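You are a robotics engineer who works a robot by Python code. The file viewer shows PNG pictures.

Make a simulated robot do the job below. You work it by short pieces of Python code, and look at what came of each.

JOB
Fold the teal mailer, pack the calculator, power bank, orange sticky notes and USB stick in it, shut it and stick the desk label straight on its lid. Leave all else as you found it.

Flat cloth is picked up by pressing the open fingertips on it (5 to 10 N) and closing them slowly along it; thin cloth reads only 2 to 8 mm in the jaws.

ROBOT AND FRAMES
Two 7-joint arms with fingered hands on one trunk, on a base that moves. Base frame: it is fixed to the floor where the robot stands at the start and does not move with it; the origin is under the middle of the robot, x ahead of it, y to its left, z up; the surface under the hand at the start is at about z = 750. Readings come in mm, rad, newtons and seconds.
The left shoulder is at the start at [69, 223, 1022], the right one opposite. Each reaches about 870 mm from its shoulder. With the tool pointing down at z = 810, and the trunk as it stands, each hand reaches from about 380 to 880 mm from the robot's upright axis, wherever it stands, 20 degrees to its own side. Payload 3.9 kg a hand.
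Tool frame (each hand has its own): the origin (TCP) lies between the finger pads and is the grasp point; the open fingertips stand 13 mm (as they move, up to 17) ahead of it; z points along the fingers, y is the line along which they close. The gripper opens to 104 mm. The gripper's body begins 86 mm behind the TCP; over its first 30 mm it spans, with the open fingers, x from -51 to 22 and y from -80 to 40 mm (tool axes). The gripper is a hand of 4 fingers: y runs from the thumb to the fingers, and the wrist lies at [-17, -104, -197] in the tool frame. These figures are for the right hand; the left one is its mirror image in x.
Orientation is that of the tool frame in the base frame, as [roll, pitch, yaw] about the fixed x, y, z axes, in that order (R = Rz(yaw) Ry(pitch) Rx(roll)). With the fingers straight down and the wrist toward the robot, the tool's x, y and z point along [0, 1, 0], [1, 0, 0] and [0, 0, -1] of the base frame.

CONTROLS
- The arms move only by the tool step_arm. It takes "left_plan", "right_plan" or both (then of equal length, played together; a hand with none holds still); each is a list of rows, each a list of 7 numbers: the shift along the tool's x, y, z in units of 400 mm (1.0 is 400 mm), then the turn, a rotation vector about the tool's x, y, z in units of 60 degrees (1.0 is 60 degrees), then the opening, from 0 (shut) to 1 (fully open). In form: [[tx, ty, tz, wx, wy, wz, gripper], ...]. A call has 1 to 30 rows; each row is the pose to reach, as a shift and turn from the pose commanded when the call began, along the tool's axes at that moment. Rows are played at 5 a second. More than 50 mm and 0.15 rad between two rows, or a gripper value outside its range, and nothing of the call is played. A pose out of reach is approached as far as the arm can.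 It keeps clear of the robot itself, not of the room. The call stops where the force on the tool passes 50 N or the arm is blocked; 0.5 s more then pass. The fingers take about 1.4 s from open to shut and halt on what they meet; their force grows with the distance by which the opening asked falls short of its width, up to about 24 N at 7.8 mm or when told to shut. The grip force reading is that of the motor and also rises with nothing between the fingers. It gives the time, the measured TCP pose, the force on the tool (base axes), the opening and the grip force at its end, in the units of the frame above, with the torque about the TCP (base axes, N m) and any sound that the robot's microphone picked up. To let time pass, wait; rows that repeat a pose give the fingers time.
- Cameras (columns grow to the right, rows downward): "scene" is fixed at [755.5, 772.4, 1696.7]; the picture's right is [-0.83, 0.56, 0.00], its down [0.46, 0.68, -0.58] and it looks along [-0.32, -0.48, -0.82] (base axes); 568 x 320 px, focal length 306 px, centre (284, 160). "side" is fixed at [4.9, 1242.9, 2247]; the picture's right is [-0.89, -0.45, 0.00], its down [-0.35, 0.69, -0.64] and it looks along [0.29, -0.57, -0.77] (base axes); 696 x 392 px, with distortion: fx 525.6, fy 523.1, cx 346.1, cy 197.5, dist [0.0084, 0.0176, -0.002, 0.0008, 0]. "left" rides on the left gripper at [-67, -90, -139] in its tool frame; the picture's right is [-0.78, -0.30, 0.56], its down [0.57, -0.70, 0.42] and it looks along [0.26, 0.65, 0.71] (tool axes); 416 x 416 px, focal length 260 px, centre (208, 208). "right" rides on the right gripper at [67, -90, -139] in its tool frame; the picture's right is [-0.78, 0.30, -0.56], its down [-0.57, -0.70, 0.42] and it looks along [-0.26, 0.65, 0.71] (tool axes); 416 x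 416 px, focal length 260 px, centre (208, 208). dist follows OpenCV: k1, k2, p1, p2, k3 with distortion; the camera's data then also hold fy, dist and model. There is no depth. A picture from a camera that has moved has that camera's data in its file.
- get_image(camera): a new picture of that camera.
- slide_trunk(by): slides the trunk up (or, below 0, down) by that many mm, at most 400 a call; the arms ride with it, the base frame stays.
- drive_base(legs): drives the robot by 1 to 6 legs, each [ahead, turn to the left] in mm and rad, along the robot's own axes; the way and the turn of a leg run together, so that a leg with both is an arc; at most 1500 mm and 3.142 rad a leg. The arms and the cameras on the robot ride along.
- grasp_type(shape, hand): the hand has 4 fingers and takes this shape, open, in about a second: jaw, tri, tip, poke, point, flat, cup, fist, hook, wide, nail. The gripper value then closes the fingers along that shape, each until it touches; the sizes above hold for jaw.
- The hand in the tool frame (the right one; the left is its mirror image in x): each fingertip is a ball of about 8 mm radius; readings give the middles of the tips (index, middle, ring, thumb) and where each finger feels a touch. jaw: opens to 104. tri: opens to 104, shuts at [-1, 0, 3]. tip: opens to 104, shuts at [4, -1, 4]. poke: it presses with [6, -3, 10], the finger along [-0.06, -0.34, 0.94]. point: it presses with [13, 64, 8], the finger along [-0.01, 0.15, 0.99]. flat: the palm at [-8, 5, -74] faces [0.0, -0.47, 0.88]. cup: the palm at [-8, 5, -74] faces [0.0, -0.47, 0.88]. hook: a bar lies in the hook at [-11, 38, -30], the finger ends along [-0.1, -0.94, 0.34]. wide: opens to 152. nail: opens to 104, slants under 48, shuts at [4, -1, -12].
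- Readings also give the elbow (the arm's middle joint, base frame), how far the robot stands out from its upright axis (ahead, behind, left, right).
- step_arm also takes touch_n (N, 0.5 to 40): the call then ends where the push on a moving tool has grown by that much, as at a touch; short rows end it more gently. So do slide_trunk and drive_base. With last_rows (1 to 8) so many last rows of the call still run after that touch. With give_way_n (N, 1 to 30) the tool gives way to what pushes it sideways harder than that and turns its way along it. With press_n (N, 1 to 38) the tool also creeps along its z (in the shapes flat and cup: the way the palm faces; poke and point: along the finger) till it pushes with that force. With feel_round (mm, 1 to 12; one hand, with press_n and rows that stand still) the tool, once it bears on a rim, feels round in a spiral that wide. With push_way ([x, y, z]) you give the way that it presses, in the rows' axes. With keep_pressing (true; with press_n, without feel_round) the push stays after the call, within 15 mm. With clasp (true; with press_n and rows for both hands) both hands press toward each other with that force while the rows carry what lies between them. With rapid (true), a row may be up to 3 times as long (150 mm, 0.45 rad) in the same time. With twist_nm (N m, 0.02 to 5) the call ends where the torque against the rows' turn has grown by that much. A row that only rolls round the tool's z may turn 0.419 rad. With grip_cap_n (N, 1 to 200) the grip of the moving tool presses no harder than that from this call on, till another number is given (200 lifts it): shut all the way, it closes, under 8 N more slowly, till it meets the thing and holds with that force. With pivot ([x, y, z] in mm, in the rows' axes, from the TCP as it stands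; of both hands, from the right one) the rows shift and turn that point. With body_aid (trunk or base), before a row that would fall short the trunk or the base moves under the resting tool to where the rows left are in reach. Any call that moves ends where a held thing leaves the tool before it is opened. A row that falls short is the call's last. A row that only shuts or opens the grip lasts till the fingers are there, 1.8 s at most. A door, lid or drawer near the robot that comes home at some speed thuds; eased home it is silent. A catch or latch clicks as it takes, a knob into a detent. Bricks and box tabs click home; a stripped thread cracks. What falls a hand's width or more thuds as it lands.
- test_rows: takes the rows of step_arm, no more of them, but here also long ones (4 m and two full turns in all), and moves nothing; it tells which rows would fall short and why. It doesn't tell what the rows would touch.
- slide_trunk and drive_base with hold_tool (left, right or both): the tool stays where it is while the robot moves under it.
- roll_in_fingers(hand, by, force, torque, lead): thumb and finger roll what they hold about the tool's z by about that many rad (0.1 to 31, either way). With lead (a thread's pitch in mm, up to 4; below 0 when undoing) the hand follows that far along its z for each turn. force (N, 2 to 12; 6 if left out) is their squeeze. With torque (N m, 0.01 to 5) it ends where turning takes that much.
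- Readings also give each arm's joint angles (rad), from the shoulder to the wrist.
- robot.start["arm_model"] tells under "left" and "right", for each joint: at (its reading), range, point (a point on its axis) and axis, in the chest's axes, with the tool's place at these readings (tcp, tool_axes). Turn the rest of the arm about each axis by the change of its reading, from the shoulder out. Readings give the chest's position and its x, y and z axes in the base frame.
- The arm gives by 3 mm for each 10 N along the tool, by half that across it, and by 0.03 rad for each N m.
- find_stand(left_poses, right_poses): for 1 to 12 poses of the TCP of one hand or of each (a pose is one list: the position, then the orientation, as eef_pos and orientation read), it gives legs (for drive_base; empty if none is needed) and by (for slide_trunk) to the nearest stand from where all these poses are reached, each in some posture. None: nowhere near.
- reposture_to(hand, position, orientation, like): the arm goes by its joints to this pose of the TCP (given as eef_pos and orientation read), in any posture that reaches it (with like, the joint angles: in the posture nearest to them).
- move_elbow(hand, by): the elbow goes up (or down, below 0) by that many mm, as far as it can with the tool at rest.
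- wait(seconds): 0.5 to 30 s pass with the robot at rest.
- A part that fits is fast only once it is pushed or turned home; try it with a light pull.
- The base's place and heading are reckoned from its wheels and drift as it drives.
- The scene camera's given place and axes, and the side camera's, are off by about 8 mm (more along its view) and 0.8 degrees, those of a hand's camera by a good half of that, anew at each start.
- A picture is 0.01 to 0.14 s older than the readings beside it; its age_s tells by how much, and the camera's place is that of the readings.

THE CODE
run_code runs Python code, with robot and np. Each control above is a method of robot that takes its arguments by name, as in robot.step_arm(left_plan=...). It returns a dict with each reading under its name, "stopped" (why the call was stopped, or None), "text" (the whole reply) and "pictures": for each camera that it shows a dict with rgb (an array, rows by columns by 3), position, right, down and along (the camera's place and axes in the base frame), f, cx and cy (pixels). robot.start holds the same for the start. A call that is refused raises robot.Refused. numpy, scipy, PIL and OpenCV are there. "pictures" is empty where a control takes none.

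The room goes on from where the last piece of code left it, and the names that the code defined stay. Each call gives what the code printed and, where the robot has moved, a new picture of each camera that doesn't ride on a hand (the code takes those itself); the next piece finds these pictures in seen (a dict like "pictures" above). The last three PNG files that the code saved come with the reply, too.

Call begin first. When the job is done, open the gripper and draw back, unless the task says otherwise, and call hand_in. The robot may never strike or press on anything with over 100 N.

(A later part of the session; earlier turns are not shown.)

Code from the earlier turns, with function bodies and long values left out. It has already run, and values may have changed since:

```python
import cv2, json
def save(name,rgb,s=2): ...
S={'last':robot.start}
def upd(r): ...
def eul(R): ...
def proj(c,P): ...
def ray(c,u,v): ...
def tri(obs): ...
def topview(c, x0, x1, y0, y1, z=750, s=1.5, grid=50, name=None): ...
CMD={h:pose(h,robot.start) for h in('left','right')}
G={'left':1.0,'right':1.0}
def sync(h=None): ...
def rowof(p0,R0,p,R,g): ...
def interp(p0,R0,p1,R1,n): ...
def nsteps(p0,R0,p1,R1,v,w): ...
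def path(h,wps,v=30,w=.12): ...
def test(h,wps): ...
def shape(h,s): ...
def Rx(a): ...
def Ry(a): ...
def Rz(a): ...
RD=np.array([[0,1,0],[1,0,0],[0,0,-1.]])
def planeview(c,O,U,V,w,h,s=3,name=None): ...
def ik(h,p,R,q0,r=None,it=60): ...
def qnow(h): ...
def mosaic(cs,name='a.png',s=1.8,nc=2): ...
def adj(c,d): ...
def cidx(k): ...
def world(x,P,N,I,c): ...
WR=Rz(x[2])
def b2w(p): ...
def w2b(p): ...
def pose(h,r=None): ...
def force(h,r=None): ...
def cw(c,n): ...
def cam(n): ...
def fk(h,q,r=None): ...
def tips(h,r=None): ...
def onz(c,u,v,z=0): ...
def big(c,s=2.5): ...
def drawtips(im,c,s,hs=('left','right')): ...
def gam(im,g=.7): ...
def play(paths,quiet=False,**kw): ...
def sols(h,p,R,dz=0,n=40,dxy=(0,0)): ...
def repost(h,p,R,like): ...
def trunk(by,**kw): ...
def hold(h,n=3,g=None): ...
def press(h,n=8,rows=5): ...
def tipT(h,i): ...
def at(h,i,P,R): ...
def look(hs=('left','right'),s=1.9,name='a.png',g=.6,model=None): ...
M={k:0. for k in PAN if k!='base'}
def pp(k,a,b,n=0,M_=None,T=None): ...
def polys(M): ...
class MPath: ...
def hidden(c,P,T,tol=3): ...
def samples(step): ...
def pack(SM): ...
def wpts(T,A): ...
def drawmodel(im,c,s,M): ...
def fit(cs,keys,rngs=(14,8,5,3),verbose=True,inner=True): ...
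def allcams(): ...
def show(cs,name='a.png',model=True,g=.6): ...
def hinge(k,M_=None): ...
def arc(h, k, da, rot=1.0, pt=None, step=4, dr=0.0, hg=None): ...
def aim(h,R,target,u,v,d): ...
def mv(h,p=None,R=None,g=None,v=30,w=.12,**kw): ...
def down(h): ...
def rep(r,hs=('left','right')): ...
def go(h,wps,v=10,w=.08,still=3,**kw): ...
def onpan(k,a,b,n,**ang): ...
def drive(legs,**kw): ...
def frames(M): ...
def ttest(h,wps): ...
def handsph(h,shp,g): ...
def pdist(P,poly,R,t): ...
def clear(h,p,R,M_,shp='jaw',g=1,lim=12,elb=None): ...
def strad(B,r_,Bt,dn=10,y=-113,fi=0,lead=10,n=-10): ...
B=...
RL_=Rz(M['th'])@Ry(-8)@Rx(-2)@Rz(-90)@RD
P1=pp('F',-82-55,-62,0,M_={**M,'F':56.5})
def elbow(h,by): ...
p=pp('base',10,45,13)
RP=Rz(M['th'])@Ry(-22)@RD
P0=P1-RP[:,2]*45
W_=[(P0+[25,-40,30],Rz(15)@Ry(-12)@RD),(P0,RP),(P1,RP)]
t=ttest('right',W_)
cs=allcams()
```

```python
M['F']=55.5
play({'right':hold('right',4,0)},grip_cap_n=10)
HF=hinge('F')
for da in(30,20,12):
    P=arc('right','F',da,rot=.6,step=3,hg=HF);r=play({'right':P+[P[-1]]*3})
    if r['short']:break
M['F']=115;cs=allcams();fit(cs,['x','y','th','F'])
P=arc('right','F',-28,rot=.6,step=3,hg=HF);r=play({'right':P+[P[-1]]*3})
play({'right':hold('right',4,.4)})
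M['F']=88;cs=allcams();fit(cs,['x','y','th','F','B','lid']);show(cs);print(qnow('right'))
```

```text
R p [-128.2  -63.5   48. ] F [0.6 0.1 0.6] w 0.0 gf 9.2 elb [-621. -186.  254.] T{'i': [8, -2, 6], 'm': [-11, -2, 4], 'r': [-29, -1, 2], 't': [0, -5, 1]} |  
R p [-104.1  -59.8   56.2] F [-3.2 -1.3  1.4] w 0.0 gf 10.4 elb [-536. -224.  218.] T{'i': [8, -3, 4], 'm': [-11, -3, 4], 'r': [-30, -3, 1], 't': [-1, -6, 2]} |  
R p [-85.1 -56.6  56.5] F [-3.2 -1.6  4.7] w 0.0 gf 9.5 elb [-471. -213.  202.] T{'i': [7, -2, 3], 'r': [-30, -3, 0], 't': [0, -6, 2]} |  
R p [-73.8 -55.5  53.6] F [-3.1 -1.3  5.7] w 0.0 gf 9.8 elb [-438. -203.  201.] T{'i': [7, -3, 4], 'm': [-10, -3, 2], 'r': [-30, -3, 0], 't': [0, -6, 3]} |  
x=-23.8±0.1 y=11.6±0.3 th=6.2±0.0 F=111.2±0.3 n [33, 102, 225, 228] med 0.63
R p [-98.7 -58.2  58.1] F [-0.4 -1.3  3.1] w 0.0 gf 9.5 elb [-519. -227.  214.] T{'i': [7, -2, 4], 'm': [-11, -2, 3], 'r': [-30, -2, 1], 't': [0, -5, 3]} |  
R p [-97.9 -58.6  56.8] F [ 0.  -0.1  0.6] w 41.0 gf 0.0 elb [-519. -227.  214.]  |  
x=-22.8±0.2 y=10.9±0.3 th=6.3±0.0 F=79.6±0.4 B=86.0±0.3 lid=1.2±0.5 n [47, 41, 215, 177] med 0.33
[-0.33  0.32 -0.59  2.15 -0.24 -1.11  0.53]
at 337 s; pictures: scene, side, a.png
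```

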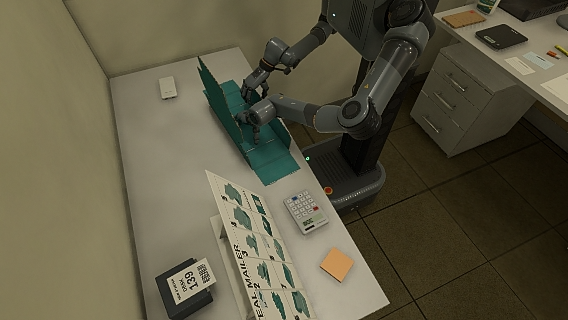

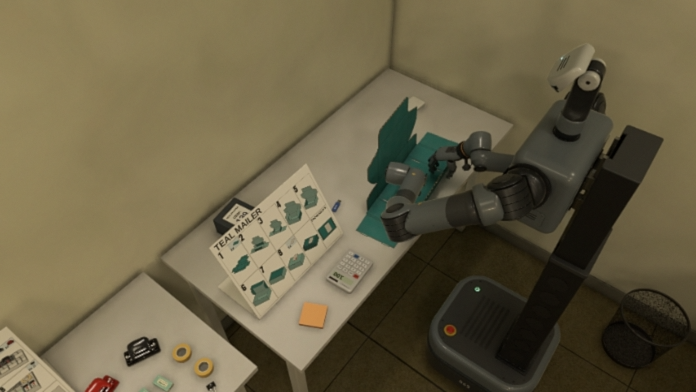

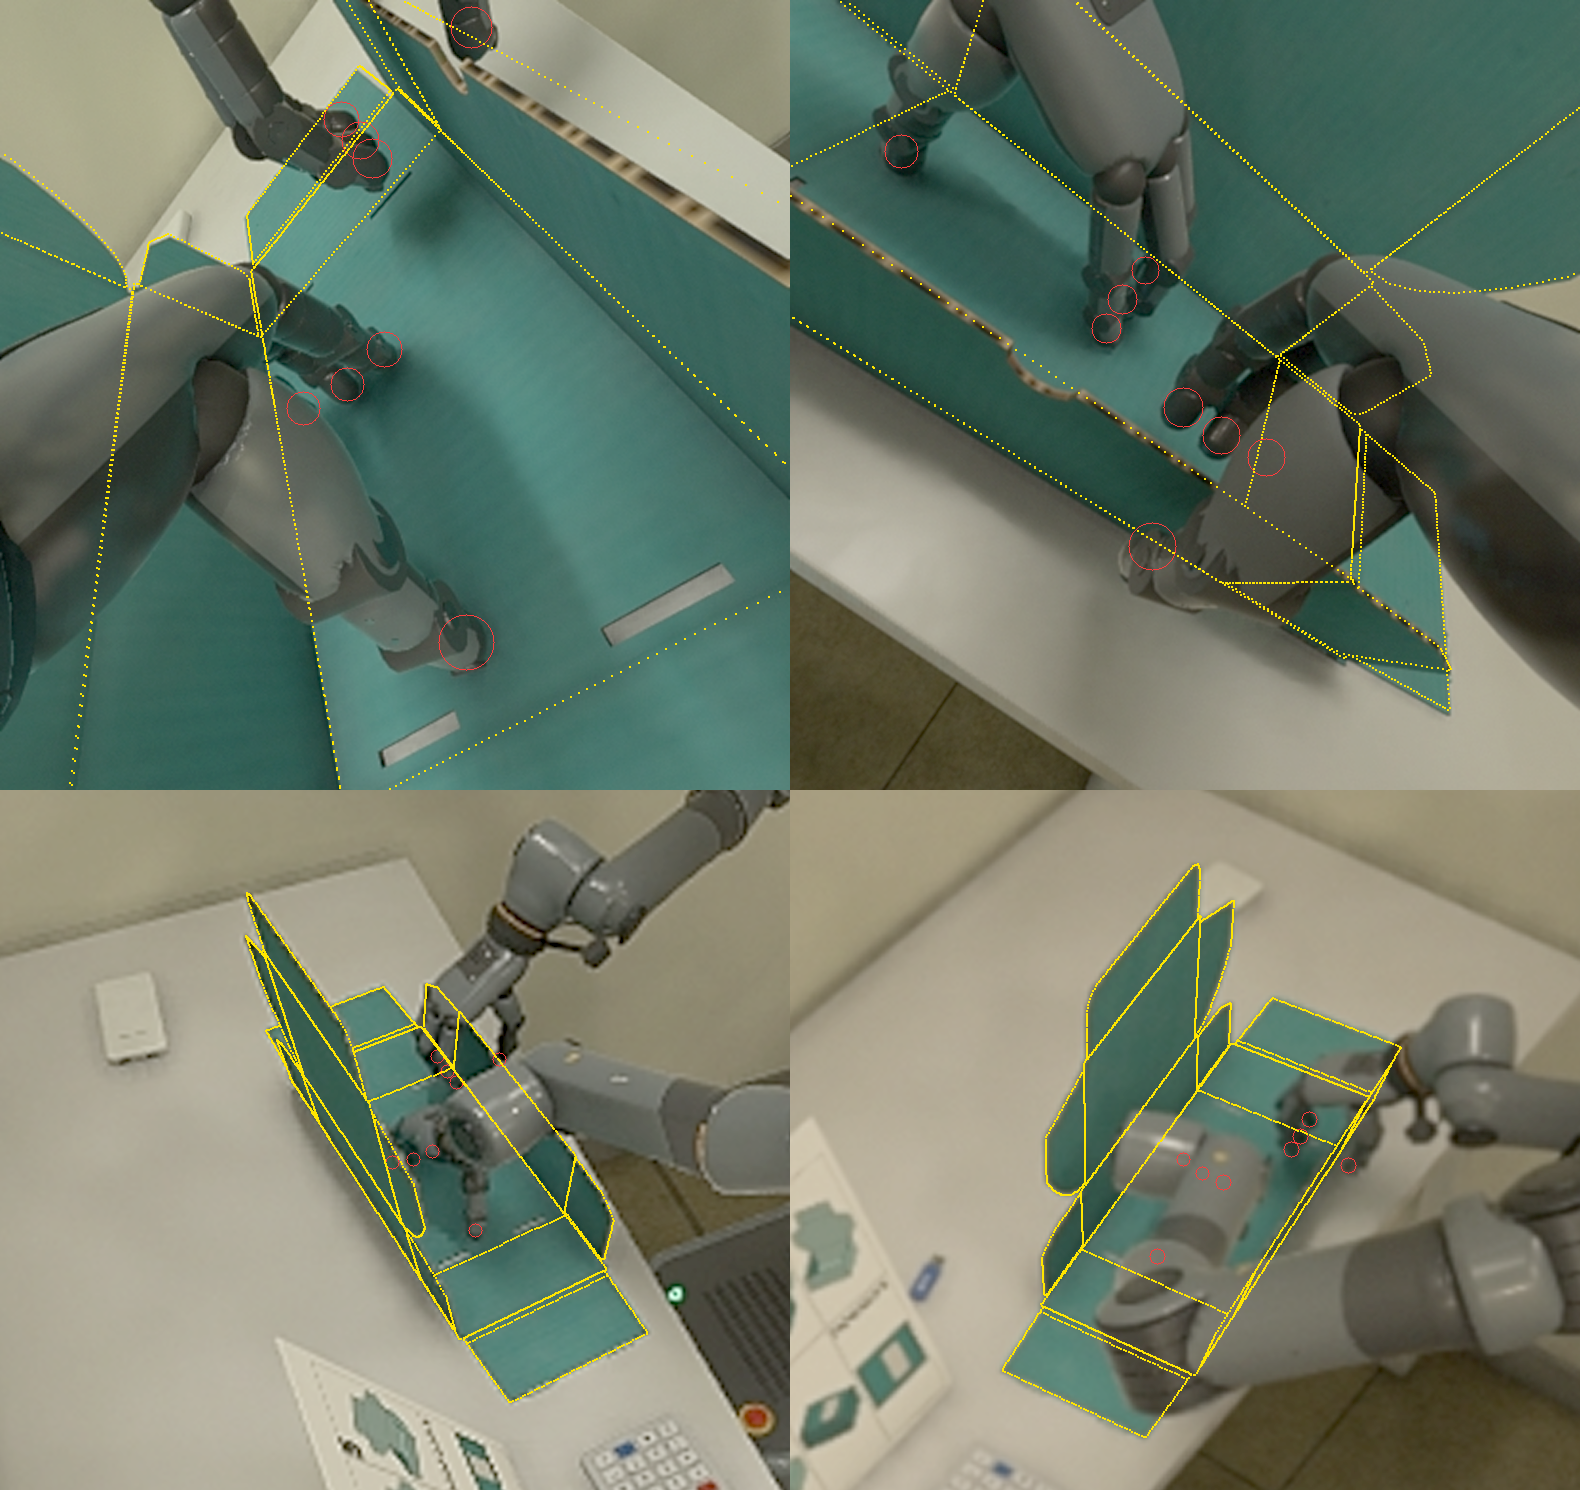

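```python
for i,c in enumerate(cs):
    M['F']=84;fit([c],['F'],rngs=(12,8,5,3))
M['F']=85
def zoom(c,P,w,s,model=True,g=.6):
    u,v=proj(c,P)[0];c2=dict(c);c2['cx']=c['cx']-(u-w/2);c2['cy']=c['cy']-(v-w/2)
    A=np.array([[s,0,-(u-w/2)*s+(s-1)/2],[0,s,-(v-w/2)*s+(s-1)/2]])
    im=gam(cv2.warpAffine(np.ascontiguousarray(c['rgb']),A,(int(w*s),int(w*s)),flags=cv2.INTER_CUBIC),g)
    if model:drawmodel(im,c2,s,M)
    return im
save('a.png',np.hstack([zoom(cs[2],pp('F',-120,0),110,7),zoom(cs[2],pp('F',-120,0),110,7,False)]),1)
print(cs[0]['position'],cs[1]['position'])
```

```text
F=85.1±0.2 n [66] med 0.58
F=79.4±0.5 n [42] med 0.7
F=80.1±0.8 n [214] med 0.31
F=84.0±15.0 n [177] med 0.3
[-109.91  146.51  141.71] [-201.37   -6.32  191.9 ]
at 337 s; pictures: a.png
```

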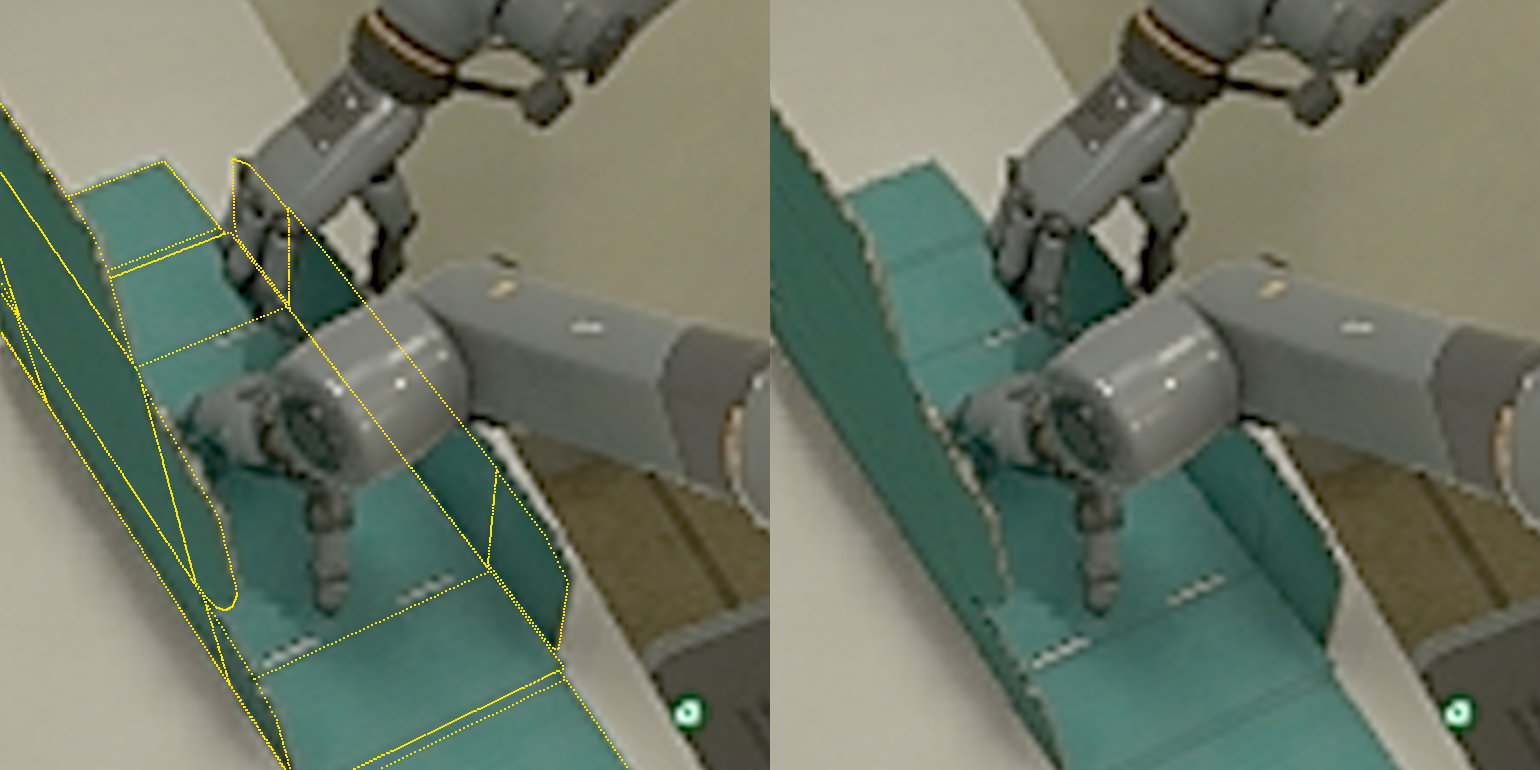

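```python
mv('right',CMD['right'][0]+[-5,0,0],quiet=True)
play({'right':hold('right',4,0)},grip_cap_n=10)
P=arc('right','F',38,rot=.6,step=3,hg=HF,dr=2);r=play({'right':P+[P[-1]]*3})
M['F']=118;cs=allcams();fit(cs[:1],['F'])
P=arc('right','F',-33,rot=.6,step=3,hg=HF);r=play({'right':P+[P[-1]]*3})
play({'right':hold('right',4,.4)},grip_cap_n=200)
go('right',[(CMD['right'][0]+[0,0,65],)],v=20,still=0)
cs=allcams()
for i in(0,1,2):M['F']=88;fit([cs[i]],['F'])
M['F']=88;show(cs)
```

```text
R p [-104.5  -58.    56. ] F [-0.2 -0.1  0.2] w 1.2 gf 10.2 elb [-525. -228.  215.] T{'i': [8, 0, 3], 'm': [-10, 0, 4], 'r': [-30, 0, 1], 't': [-1, -3, 2]} |  
R p [-68.9 -55.6  49.4] F [-4.  -1.6  1.9] w 0.2 gf 9.6 elb [-409. -198.  203.] T{'i': [6, 0, 2], 'm': [-10, 0, 2], 'r': [-30, 0, 1], 't': [0, -3, 4]} |  
F=140.5±6.2 n [100] med 1.52
R p [-98.5 -59.3  58.3] F [ 0.4  0.2 -3. ] w 0.2 gf 10.1 elb [-512. -224.  212.] T{'i': [6, 0, 4], 'm': [-11, 0, 4], 'r': [-30, 0, 1], 't': [0, -3, 3]} |  
R p [-100.   -58.9   59.2] F [ 0.1  0.1 -1. ] w 40.1 gf 0.0 elb [-509. -224.  213.]  |  
R p [-98.7 -57.3 124.3] F [-0.3 -0.1  0.2] w 40.2 gf 0.1 elb [-495. -221.  206.]  |  
F=89.4±0.2 n [85] med 0.5
F=87.0±0.3 n [74] med 0.42
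F=86.1±0.5 n [220] med 0.32
at 355 s; pictures: scene, side, a.png
```

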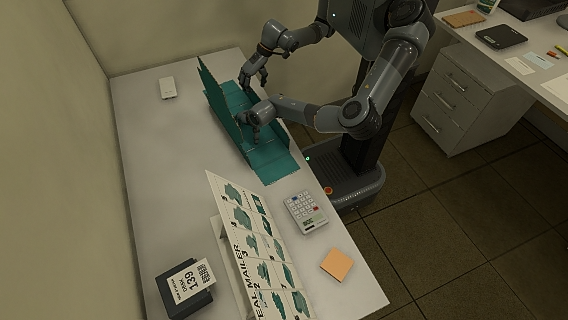

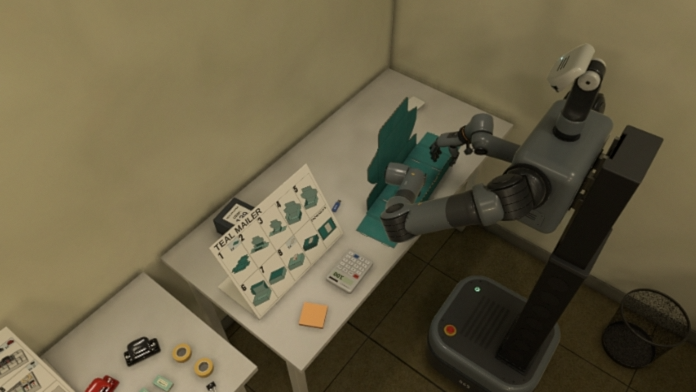

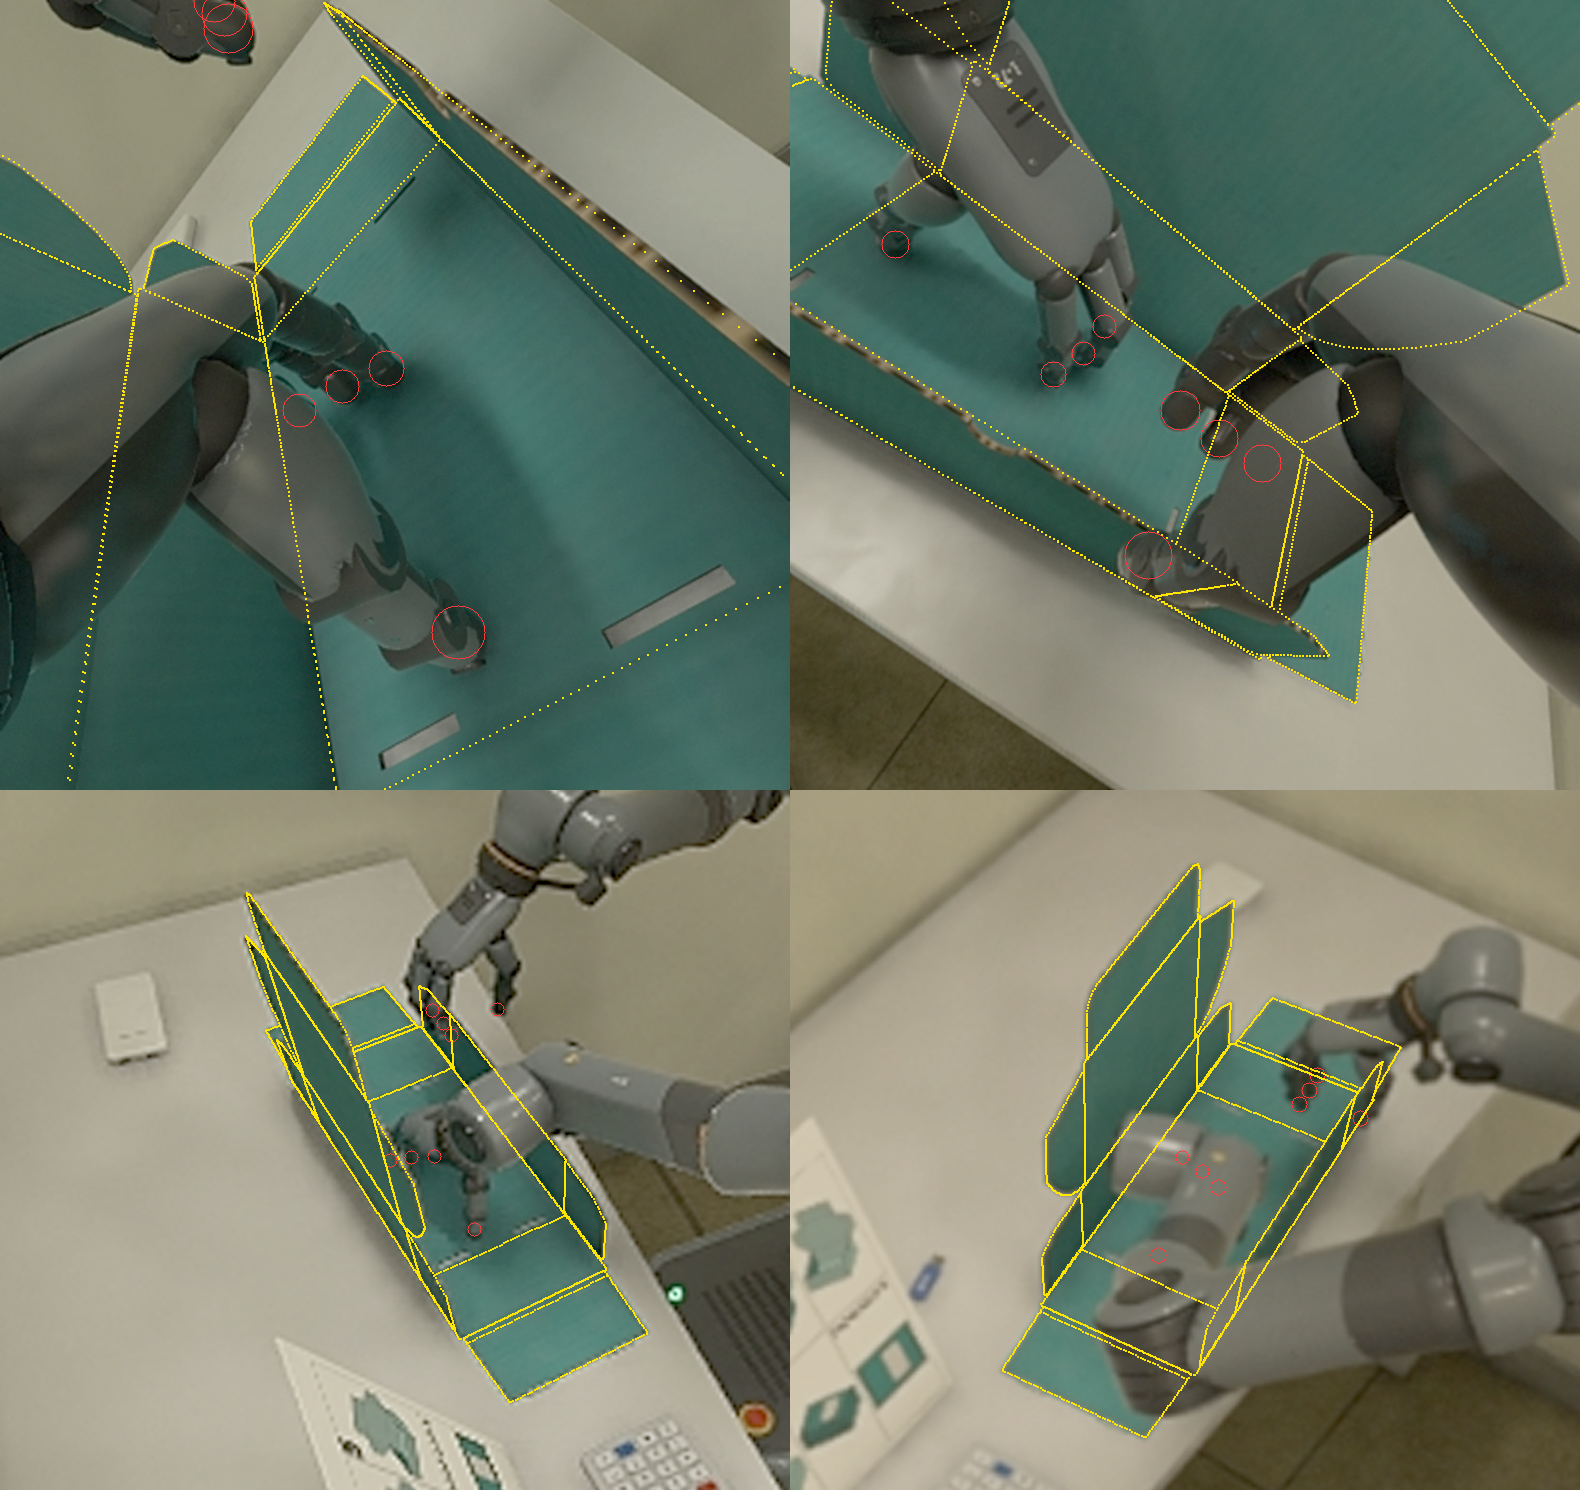

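```python
go('right',[([-100,-200,170],Rz(40)@RD),([-100,-290,170],Rz(80)@RD)],v=25,w=.12,still=0);print(qnow('right'))
mv('left',CMD['left'][0]+[0,0,22]);sync('left')
Rd=Rz(-90-5.5)@RD
go('left',[(pp('base',-40,5,24),Rz(M['th'])@Rd)],v=10,still=0)
go('left',[(pp('base',-64,5,22),Rz(M['th'])@Rd),([-121-64,25,23.5],Rd)],v=6,w=.03)
M.update(x=-118,y=15,th=0);cs=allcams();fit(cs,['x','y','th'],rngs=(30,20,12,6));fit(cs,['x','y','th','F','B','lid']);show(cs)
```

```text
R p [-101.1 -289.9  170.5] F [-0.7  0.1 -0.7] w 40.2 gf 0.1 elb [-449. -378.  304.]  |  
[-0.14  0.87  0.26  2.01  1.55 -1.65 -1.1 ]
!! left off by [-1.61  1.65 -5.3 ] ang 0.008194627075057909
L p [-19.4  59.4  29.3] F [-0.6 -0.6 -0.8] w 94.6 gf 0.0 elb [-221.  435.  366.]  |  
L p [-62.1  10.2  25.7] F [ 1.2 -0.2  0.2] w 94.7 gf 0.1 elb [-199.  402.  363.]  |  
L p [-181.8   22.4   23.3] F [ 0.3 -0.1  0. ] w 93.7 gf 0.0 elb [-240.  442.  345.]  |  
x=-114.2±0.2 y=11.6±0.3 th=-10.5±0.1 n [62, 125, 202, 150] med 1.38
x=-116.6±0.2 y=11.9±0.3 th=-10.1±0.0 F=83.2±0.3 B=82.7±0.3 lid=1.7±0.4 n [83, 125, 190, 214] med 0.75
at 368 s; pictures: scene, side, a.png
```

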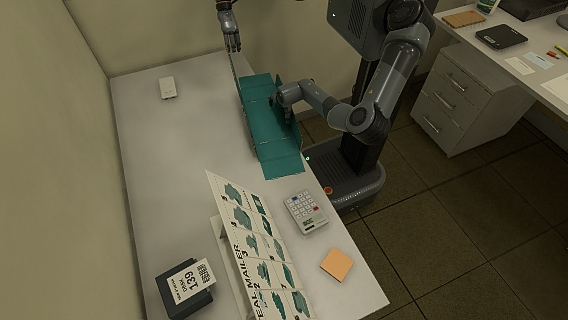

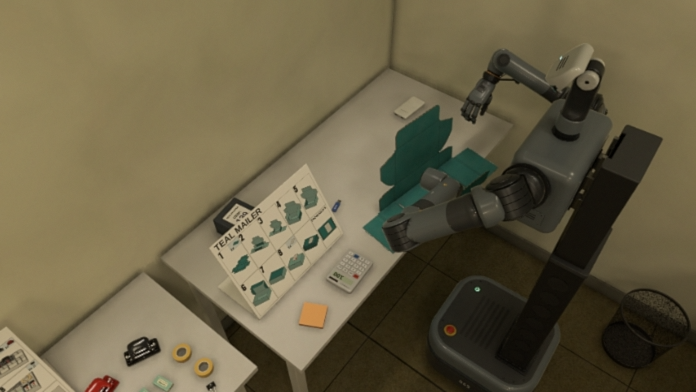

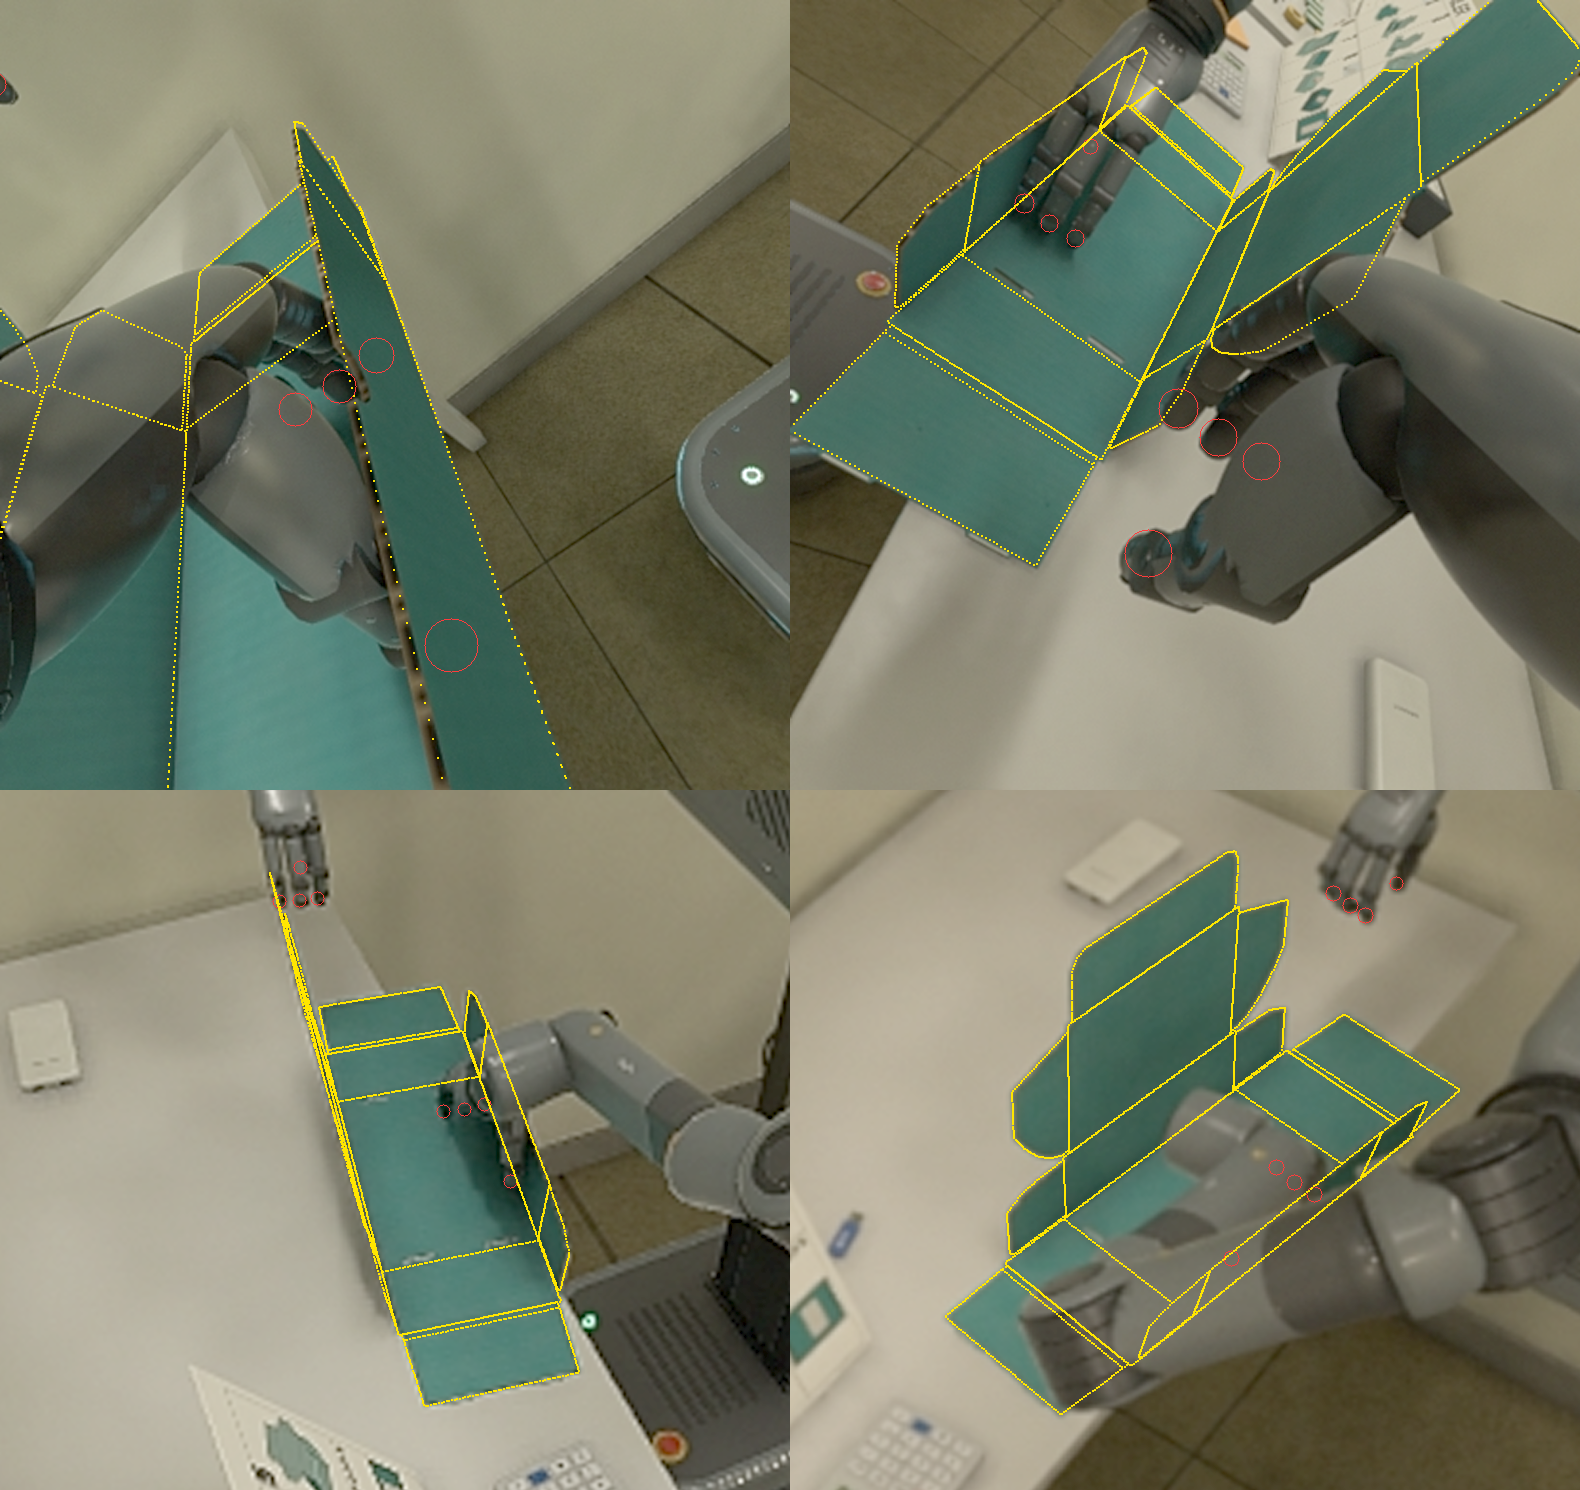

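```python
def holdbase(h,xl,yl,n=13,tilt=-5,g=1,yaw=None,via=True):
    sg=1 if h=='left' else -1
    R=Rz(M['th'])@Ry(tilt)@Rx(-2*sg)@Rz(-90*sg if yaw is None else yaw)@RD;p=pp('base',xl,yl,13)
    go(h,[(p+[0,0,14],R,g)],v=15,still=0,quiet=True)
    mv(h,p+[0,0,-10],v=3,touch_n=3,quiet=True)
    return play({h:hold(h,8)},press_n=n,keep_pressing=True,push_way=down(h))
_play=play
def play(paths,quiet=False,**kw):
    r=_play(paths,quiet=True,**kw) if False else None
    n=max(len(v) for v in paths.values())
    paths={h:v+[v[-1]]*(n-len(v)) for h,v in paths.items()}
    for i in range(0,n,30):
        a={h+'_plan':[rowof(*CMD[h],*q) for q in v[i:i+30]] for h,v in paths.items()}
        r=upd(robot.step_arm(**a,**kw))
        short=any('out of reach' in k or 'short' in k for k in r)
        for h,v in paths.items():
            q=v[i:i+30][-1]; G[h]=q[2]
            if r['stopped'] or short or 'press_n' in kw or 'give_way_n' in kw: sync(h)
            else:
                CMD[h]=(np.array(q[0],float),q[1])
                e=np.linalg.norm(pose(h)[0]-q[0])
                if e>5: print('!!',h,'off by',(pose(h)[0]-q[0]).round(1))
        if r['stopped'] or short: break
    if not quiet or short or (r['stopped'] and 'touch_n' not in kw): rep(r,tuple(paths))
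    r['short']=short
    return r
holdbase('left',-8,45)
shape('right','point');print(S['last']['right_fingertips'])
cs=allcams();fit(cs,['x','y','th','F','B','lid']);show(cs)
```

```text
L p [-115.3   57.4   12.9] F [-1.   2.4 12. ] w 91.2 gf 0.0 elb [-217.  446.  378.] T{'m': [7, 64, 12], 't': [-4, -67, 8]} |  
[[13.2, 65.2, -1.2], [-10.2, -7.9, -50.9], [-29.2, -10.0, -57.6], [20.6, 31.3, -25.8]]
x=-116.9±0.2 y=12.0±0.3 th=-10.1±0.0 F=85.8±0.3 B=82.7±0.3 lid=1.6±0.4 n [65, 176, 206, 198] med 0.74
at 378 s; pictures: scene, side, a.png
```

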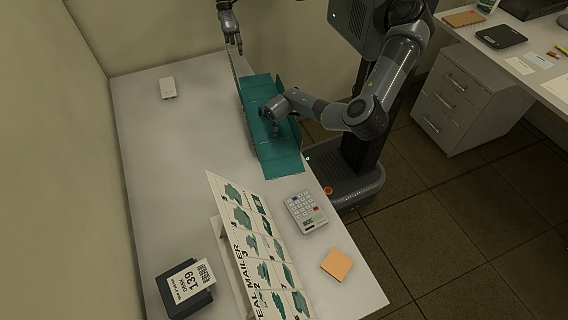

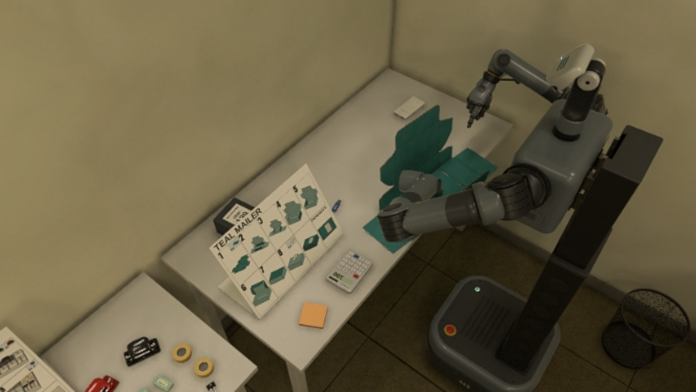

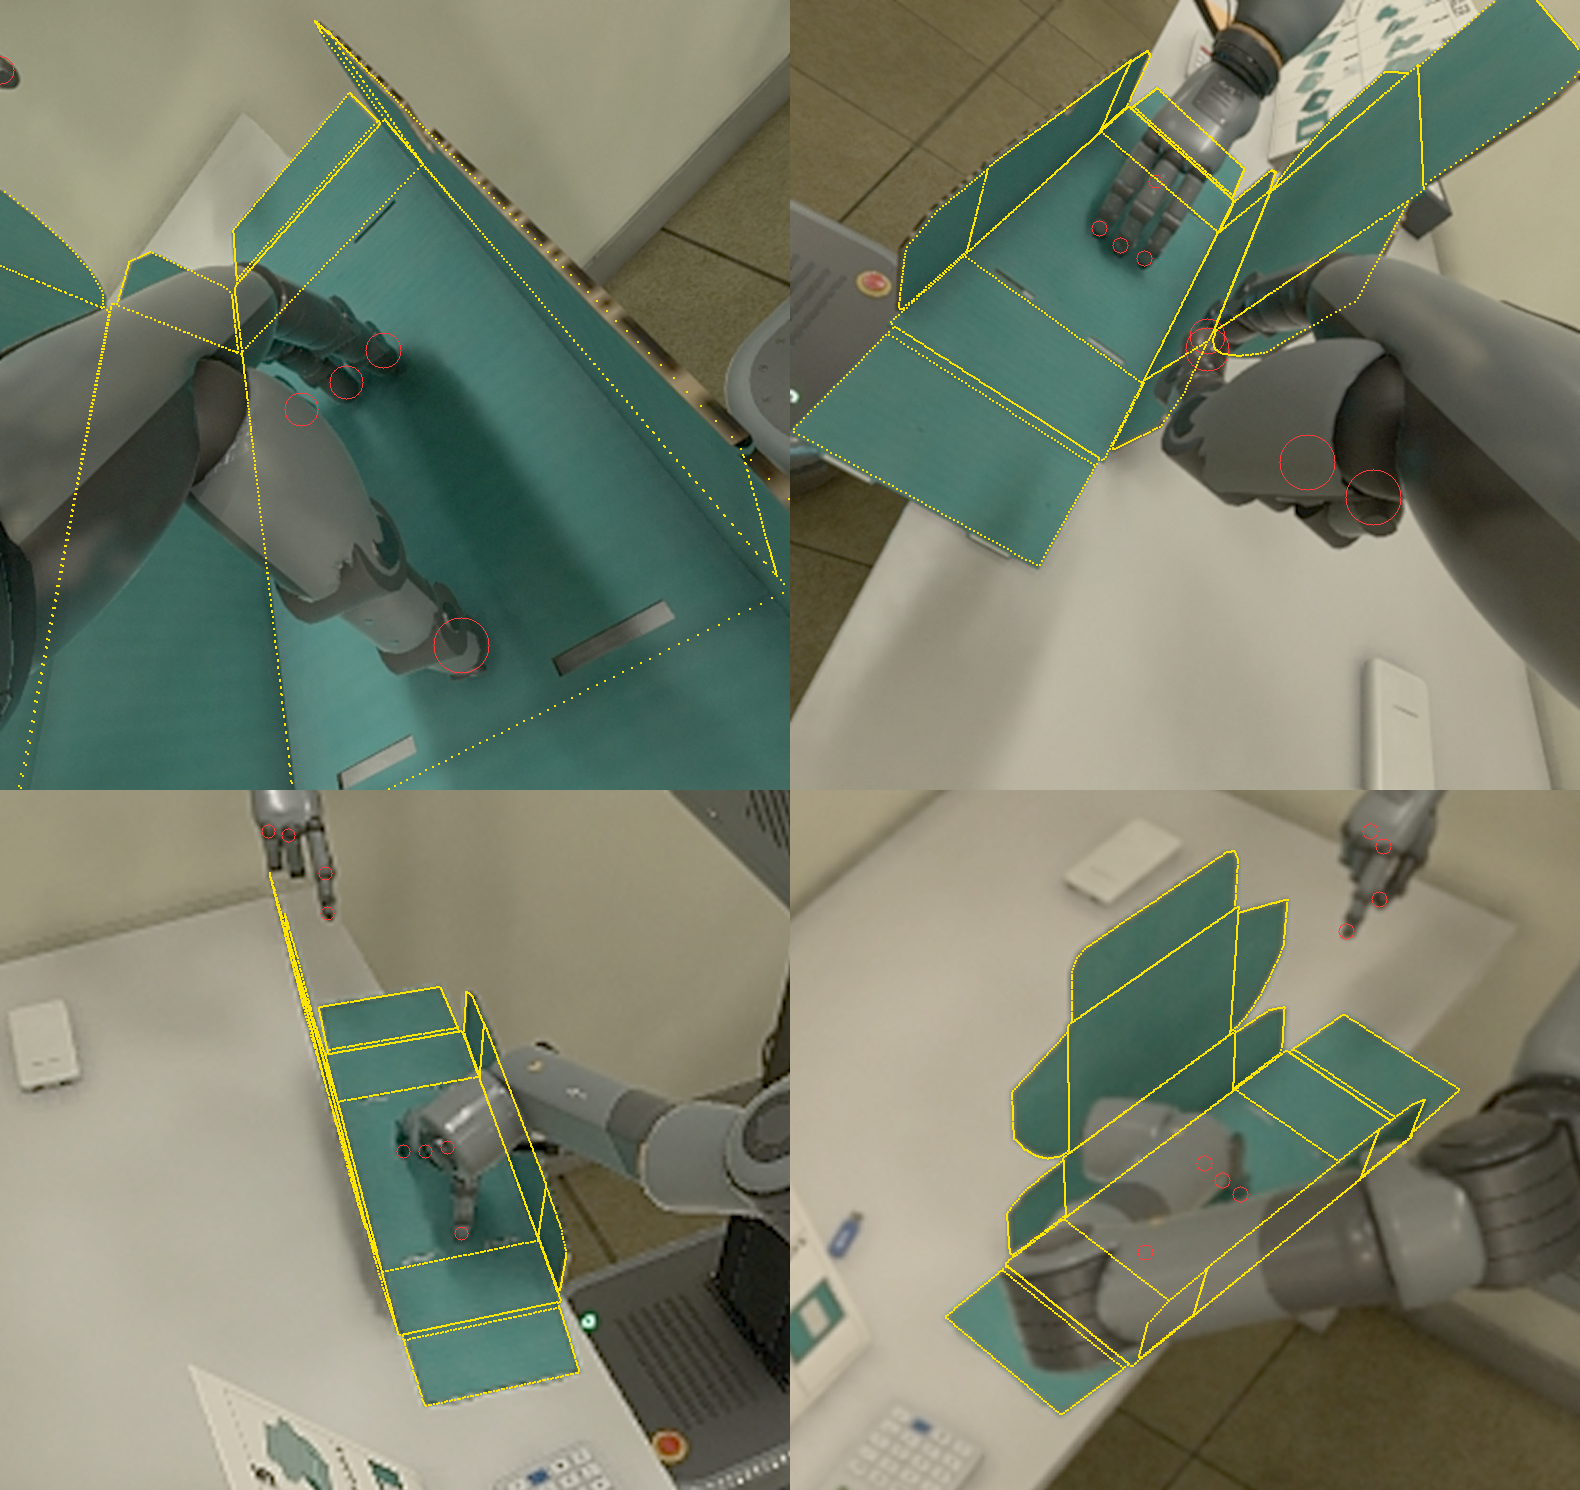

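```python
_hs=handsph
def handsph(h,shp,g):
    if shp!='point':return _hs(h,shp,g)
    out=[('itip',13,65,-1,9),('idip',13,61,-19,9),('ipip',12,52,-40,10),('ipp',12,40,-58,10),('imcp',12,28,-76,12),
    ('mpip',-11,31,-32,10),('mdip',-11,5,-32,9),('mmcp',-11,28,-76,12),('rpip',-33,28,-36,10),('rdip',-31,3,-38,9),('rmcp',-35,28,-76,12),
    ('ttip',20.6,31,-26,9.5),('t1',18,8,-22,10),('t2',12,-20,-40,13),('tbase',0,-35,-88,22),
    ('palm1',5,2,-95,19),('palm2',-30,2,-95,19),('palm3',-13,-33,-116,29),('flange',-17,-65,-145,37),('wrist',-17,-104,-197,52),('cam',67,-90,-139,20),('camarm',35,-80,-148,10)]
    A=np.array([o[1:] for o in out],float)
    if h=='left':A[:,0]*=-1
    return [o[0] for o in out],A[:,:3],A[:,3]
def earpose(h,fb,a,r_=60,zh=40,pitch=-18,yaw=None,n=-10):
    sg=1 if h=='left' else -1;k='e'+fb+('L' if sg>0 else 'R');sx=1 if fb=='B' else -1
    if yaw is None: yaw=(np.interp(a,[0,90,120],[55,82,90]) if fb=='F' else np.interp(a,[0,90,120],[105,98,92]))
    R=Rz(M['th']-sg*yaw)@Ry(pitch)@RD
    Mk={**M,k:a};P=pp(k,sx*(82+zh),sg*(123+r_),n,M_=Mk)
    return P-R@np.array([-13*sg,65,-1.]),R,Mk
M['B']=83.5
for fb in'BF':
    for a in(0,30,60,90,122):
        p,R,Mk=earpose('right',fb,a);print(fb,a,p.round(0),(p+R@[-17,-104,-197]).round(0),clear('right',p,R,Mk,'point',lim=10))
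    print(ttest('right',[earpose('right',fb,a)[:2] for a in(-10,30,60,90,122)]))
```

```text
B 0 [ -36. -245.   19.] [  -5. -403.  174.] eBR:itip=-0 eBR:idip=0 eBR:ipip=7
B 30 [ -68. -238.   23.] [ -44. -396.  178.] eBR:itip=-0 eBR:idip=4
B 60 [ -93. -216.   26.] [ -75. -375.  181.] eBR:itip=-0 eBR:idip=8
B 90 [-103. -186.   27.] [ -92. -346.  182.] eBR:itip=-0 eBR:idip=9
B 122 [-100. -154.   27.] [-105. -315.  182.] eBR:itip=-0 eBR:idip=8 dR:rmcp=-2 dR:palm2=4
every row is in reach
F 0 [-277. -204.   20.] [-378. -329.  175.] eFR:itip=-0 eFR:idip=4
F 30 [-237. -211.   22.] [-317. -351.  177.] eFR:itip=-0 eFR:idip=6
F 60 [-199. -201.   24.] [-257. -351.  179.] eFR:itip=-0 eFR:idip=8
F 90 [-172. -177.   25.] [-205. -334.  180.] eFR:itip=-0 eFR:idip=9
F 122 [-161. -144.   24.] [-172. -304.  180.] eFR:itip=-0 eFR:idip=8
every row is in reach
at 380 s; pictures: scene, side
```

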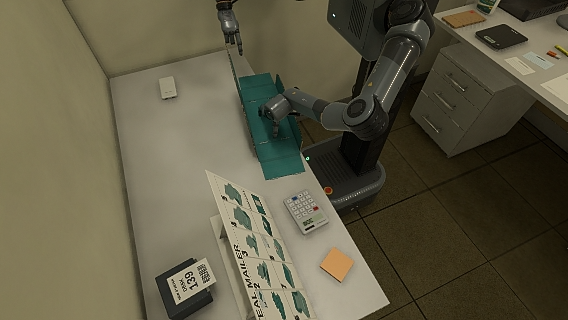

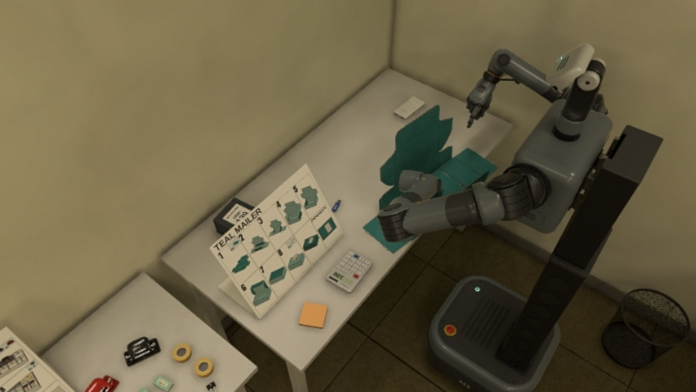

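```python
def foldear(h,fb,amax=120,a0=0):
    sg=1 if h=='left' else -1
    def E(a,**k):
        if fb=='B':k['yaw']=np.interp(a,[0,60,90,120],[103,98,90,78])
        return earpose(h,fb,a,**k)[:2]
    out=Rz(M['th'])@np.array([0,sg,0.])
    p,R=E(a0-12)
    go(h,[(p+out*50+[0,0,75],R),(p+out*45,R),(p,R)],v=22,w=.12,still=0,quiet=True)
    r=go(h,[E(a) for a in np.arange(a0,amax+.1,(amax-a0)/15)],v=10)
    go(h,[E(a) for a in(amax-10,amax-22,amax-34,amax-45)],v=10,still=0,quiet=True)
    p,R=CMD[h];go(h,[(p+out*35+[0,0,10],),(p+out*70+[0,0,70],)],v=22,still=0,quiet=True)
    M['e'+fb+('L' if sg>0 else 'R')]=amax-30
foldear('right','B',122)
cs=allcams();fit(cs,['x','y','th','F','B','lid','eBR']);show(cs)
```

```text
R p [-116.8 -153.5   27.7] F [-0.6 -0.7  0.4] w 0.2 gf 0.0 elb [-507. -284.  232.] T{'i': [9, 70, 6]} |  
x=-116.4±0.2 y=11.9±0.3 th=-10.0±0.0 F=86.9±0.3 B=85.9±0.2 lid=-0.3±0.3 eBR=83.0±0.8 n [67, 172, 292, 190] med 0.59
at 393 s; pictures: scene, side, a.png
```

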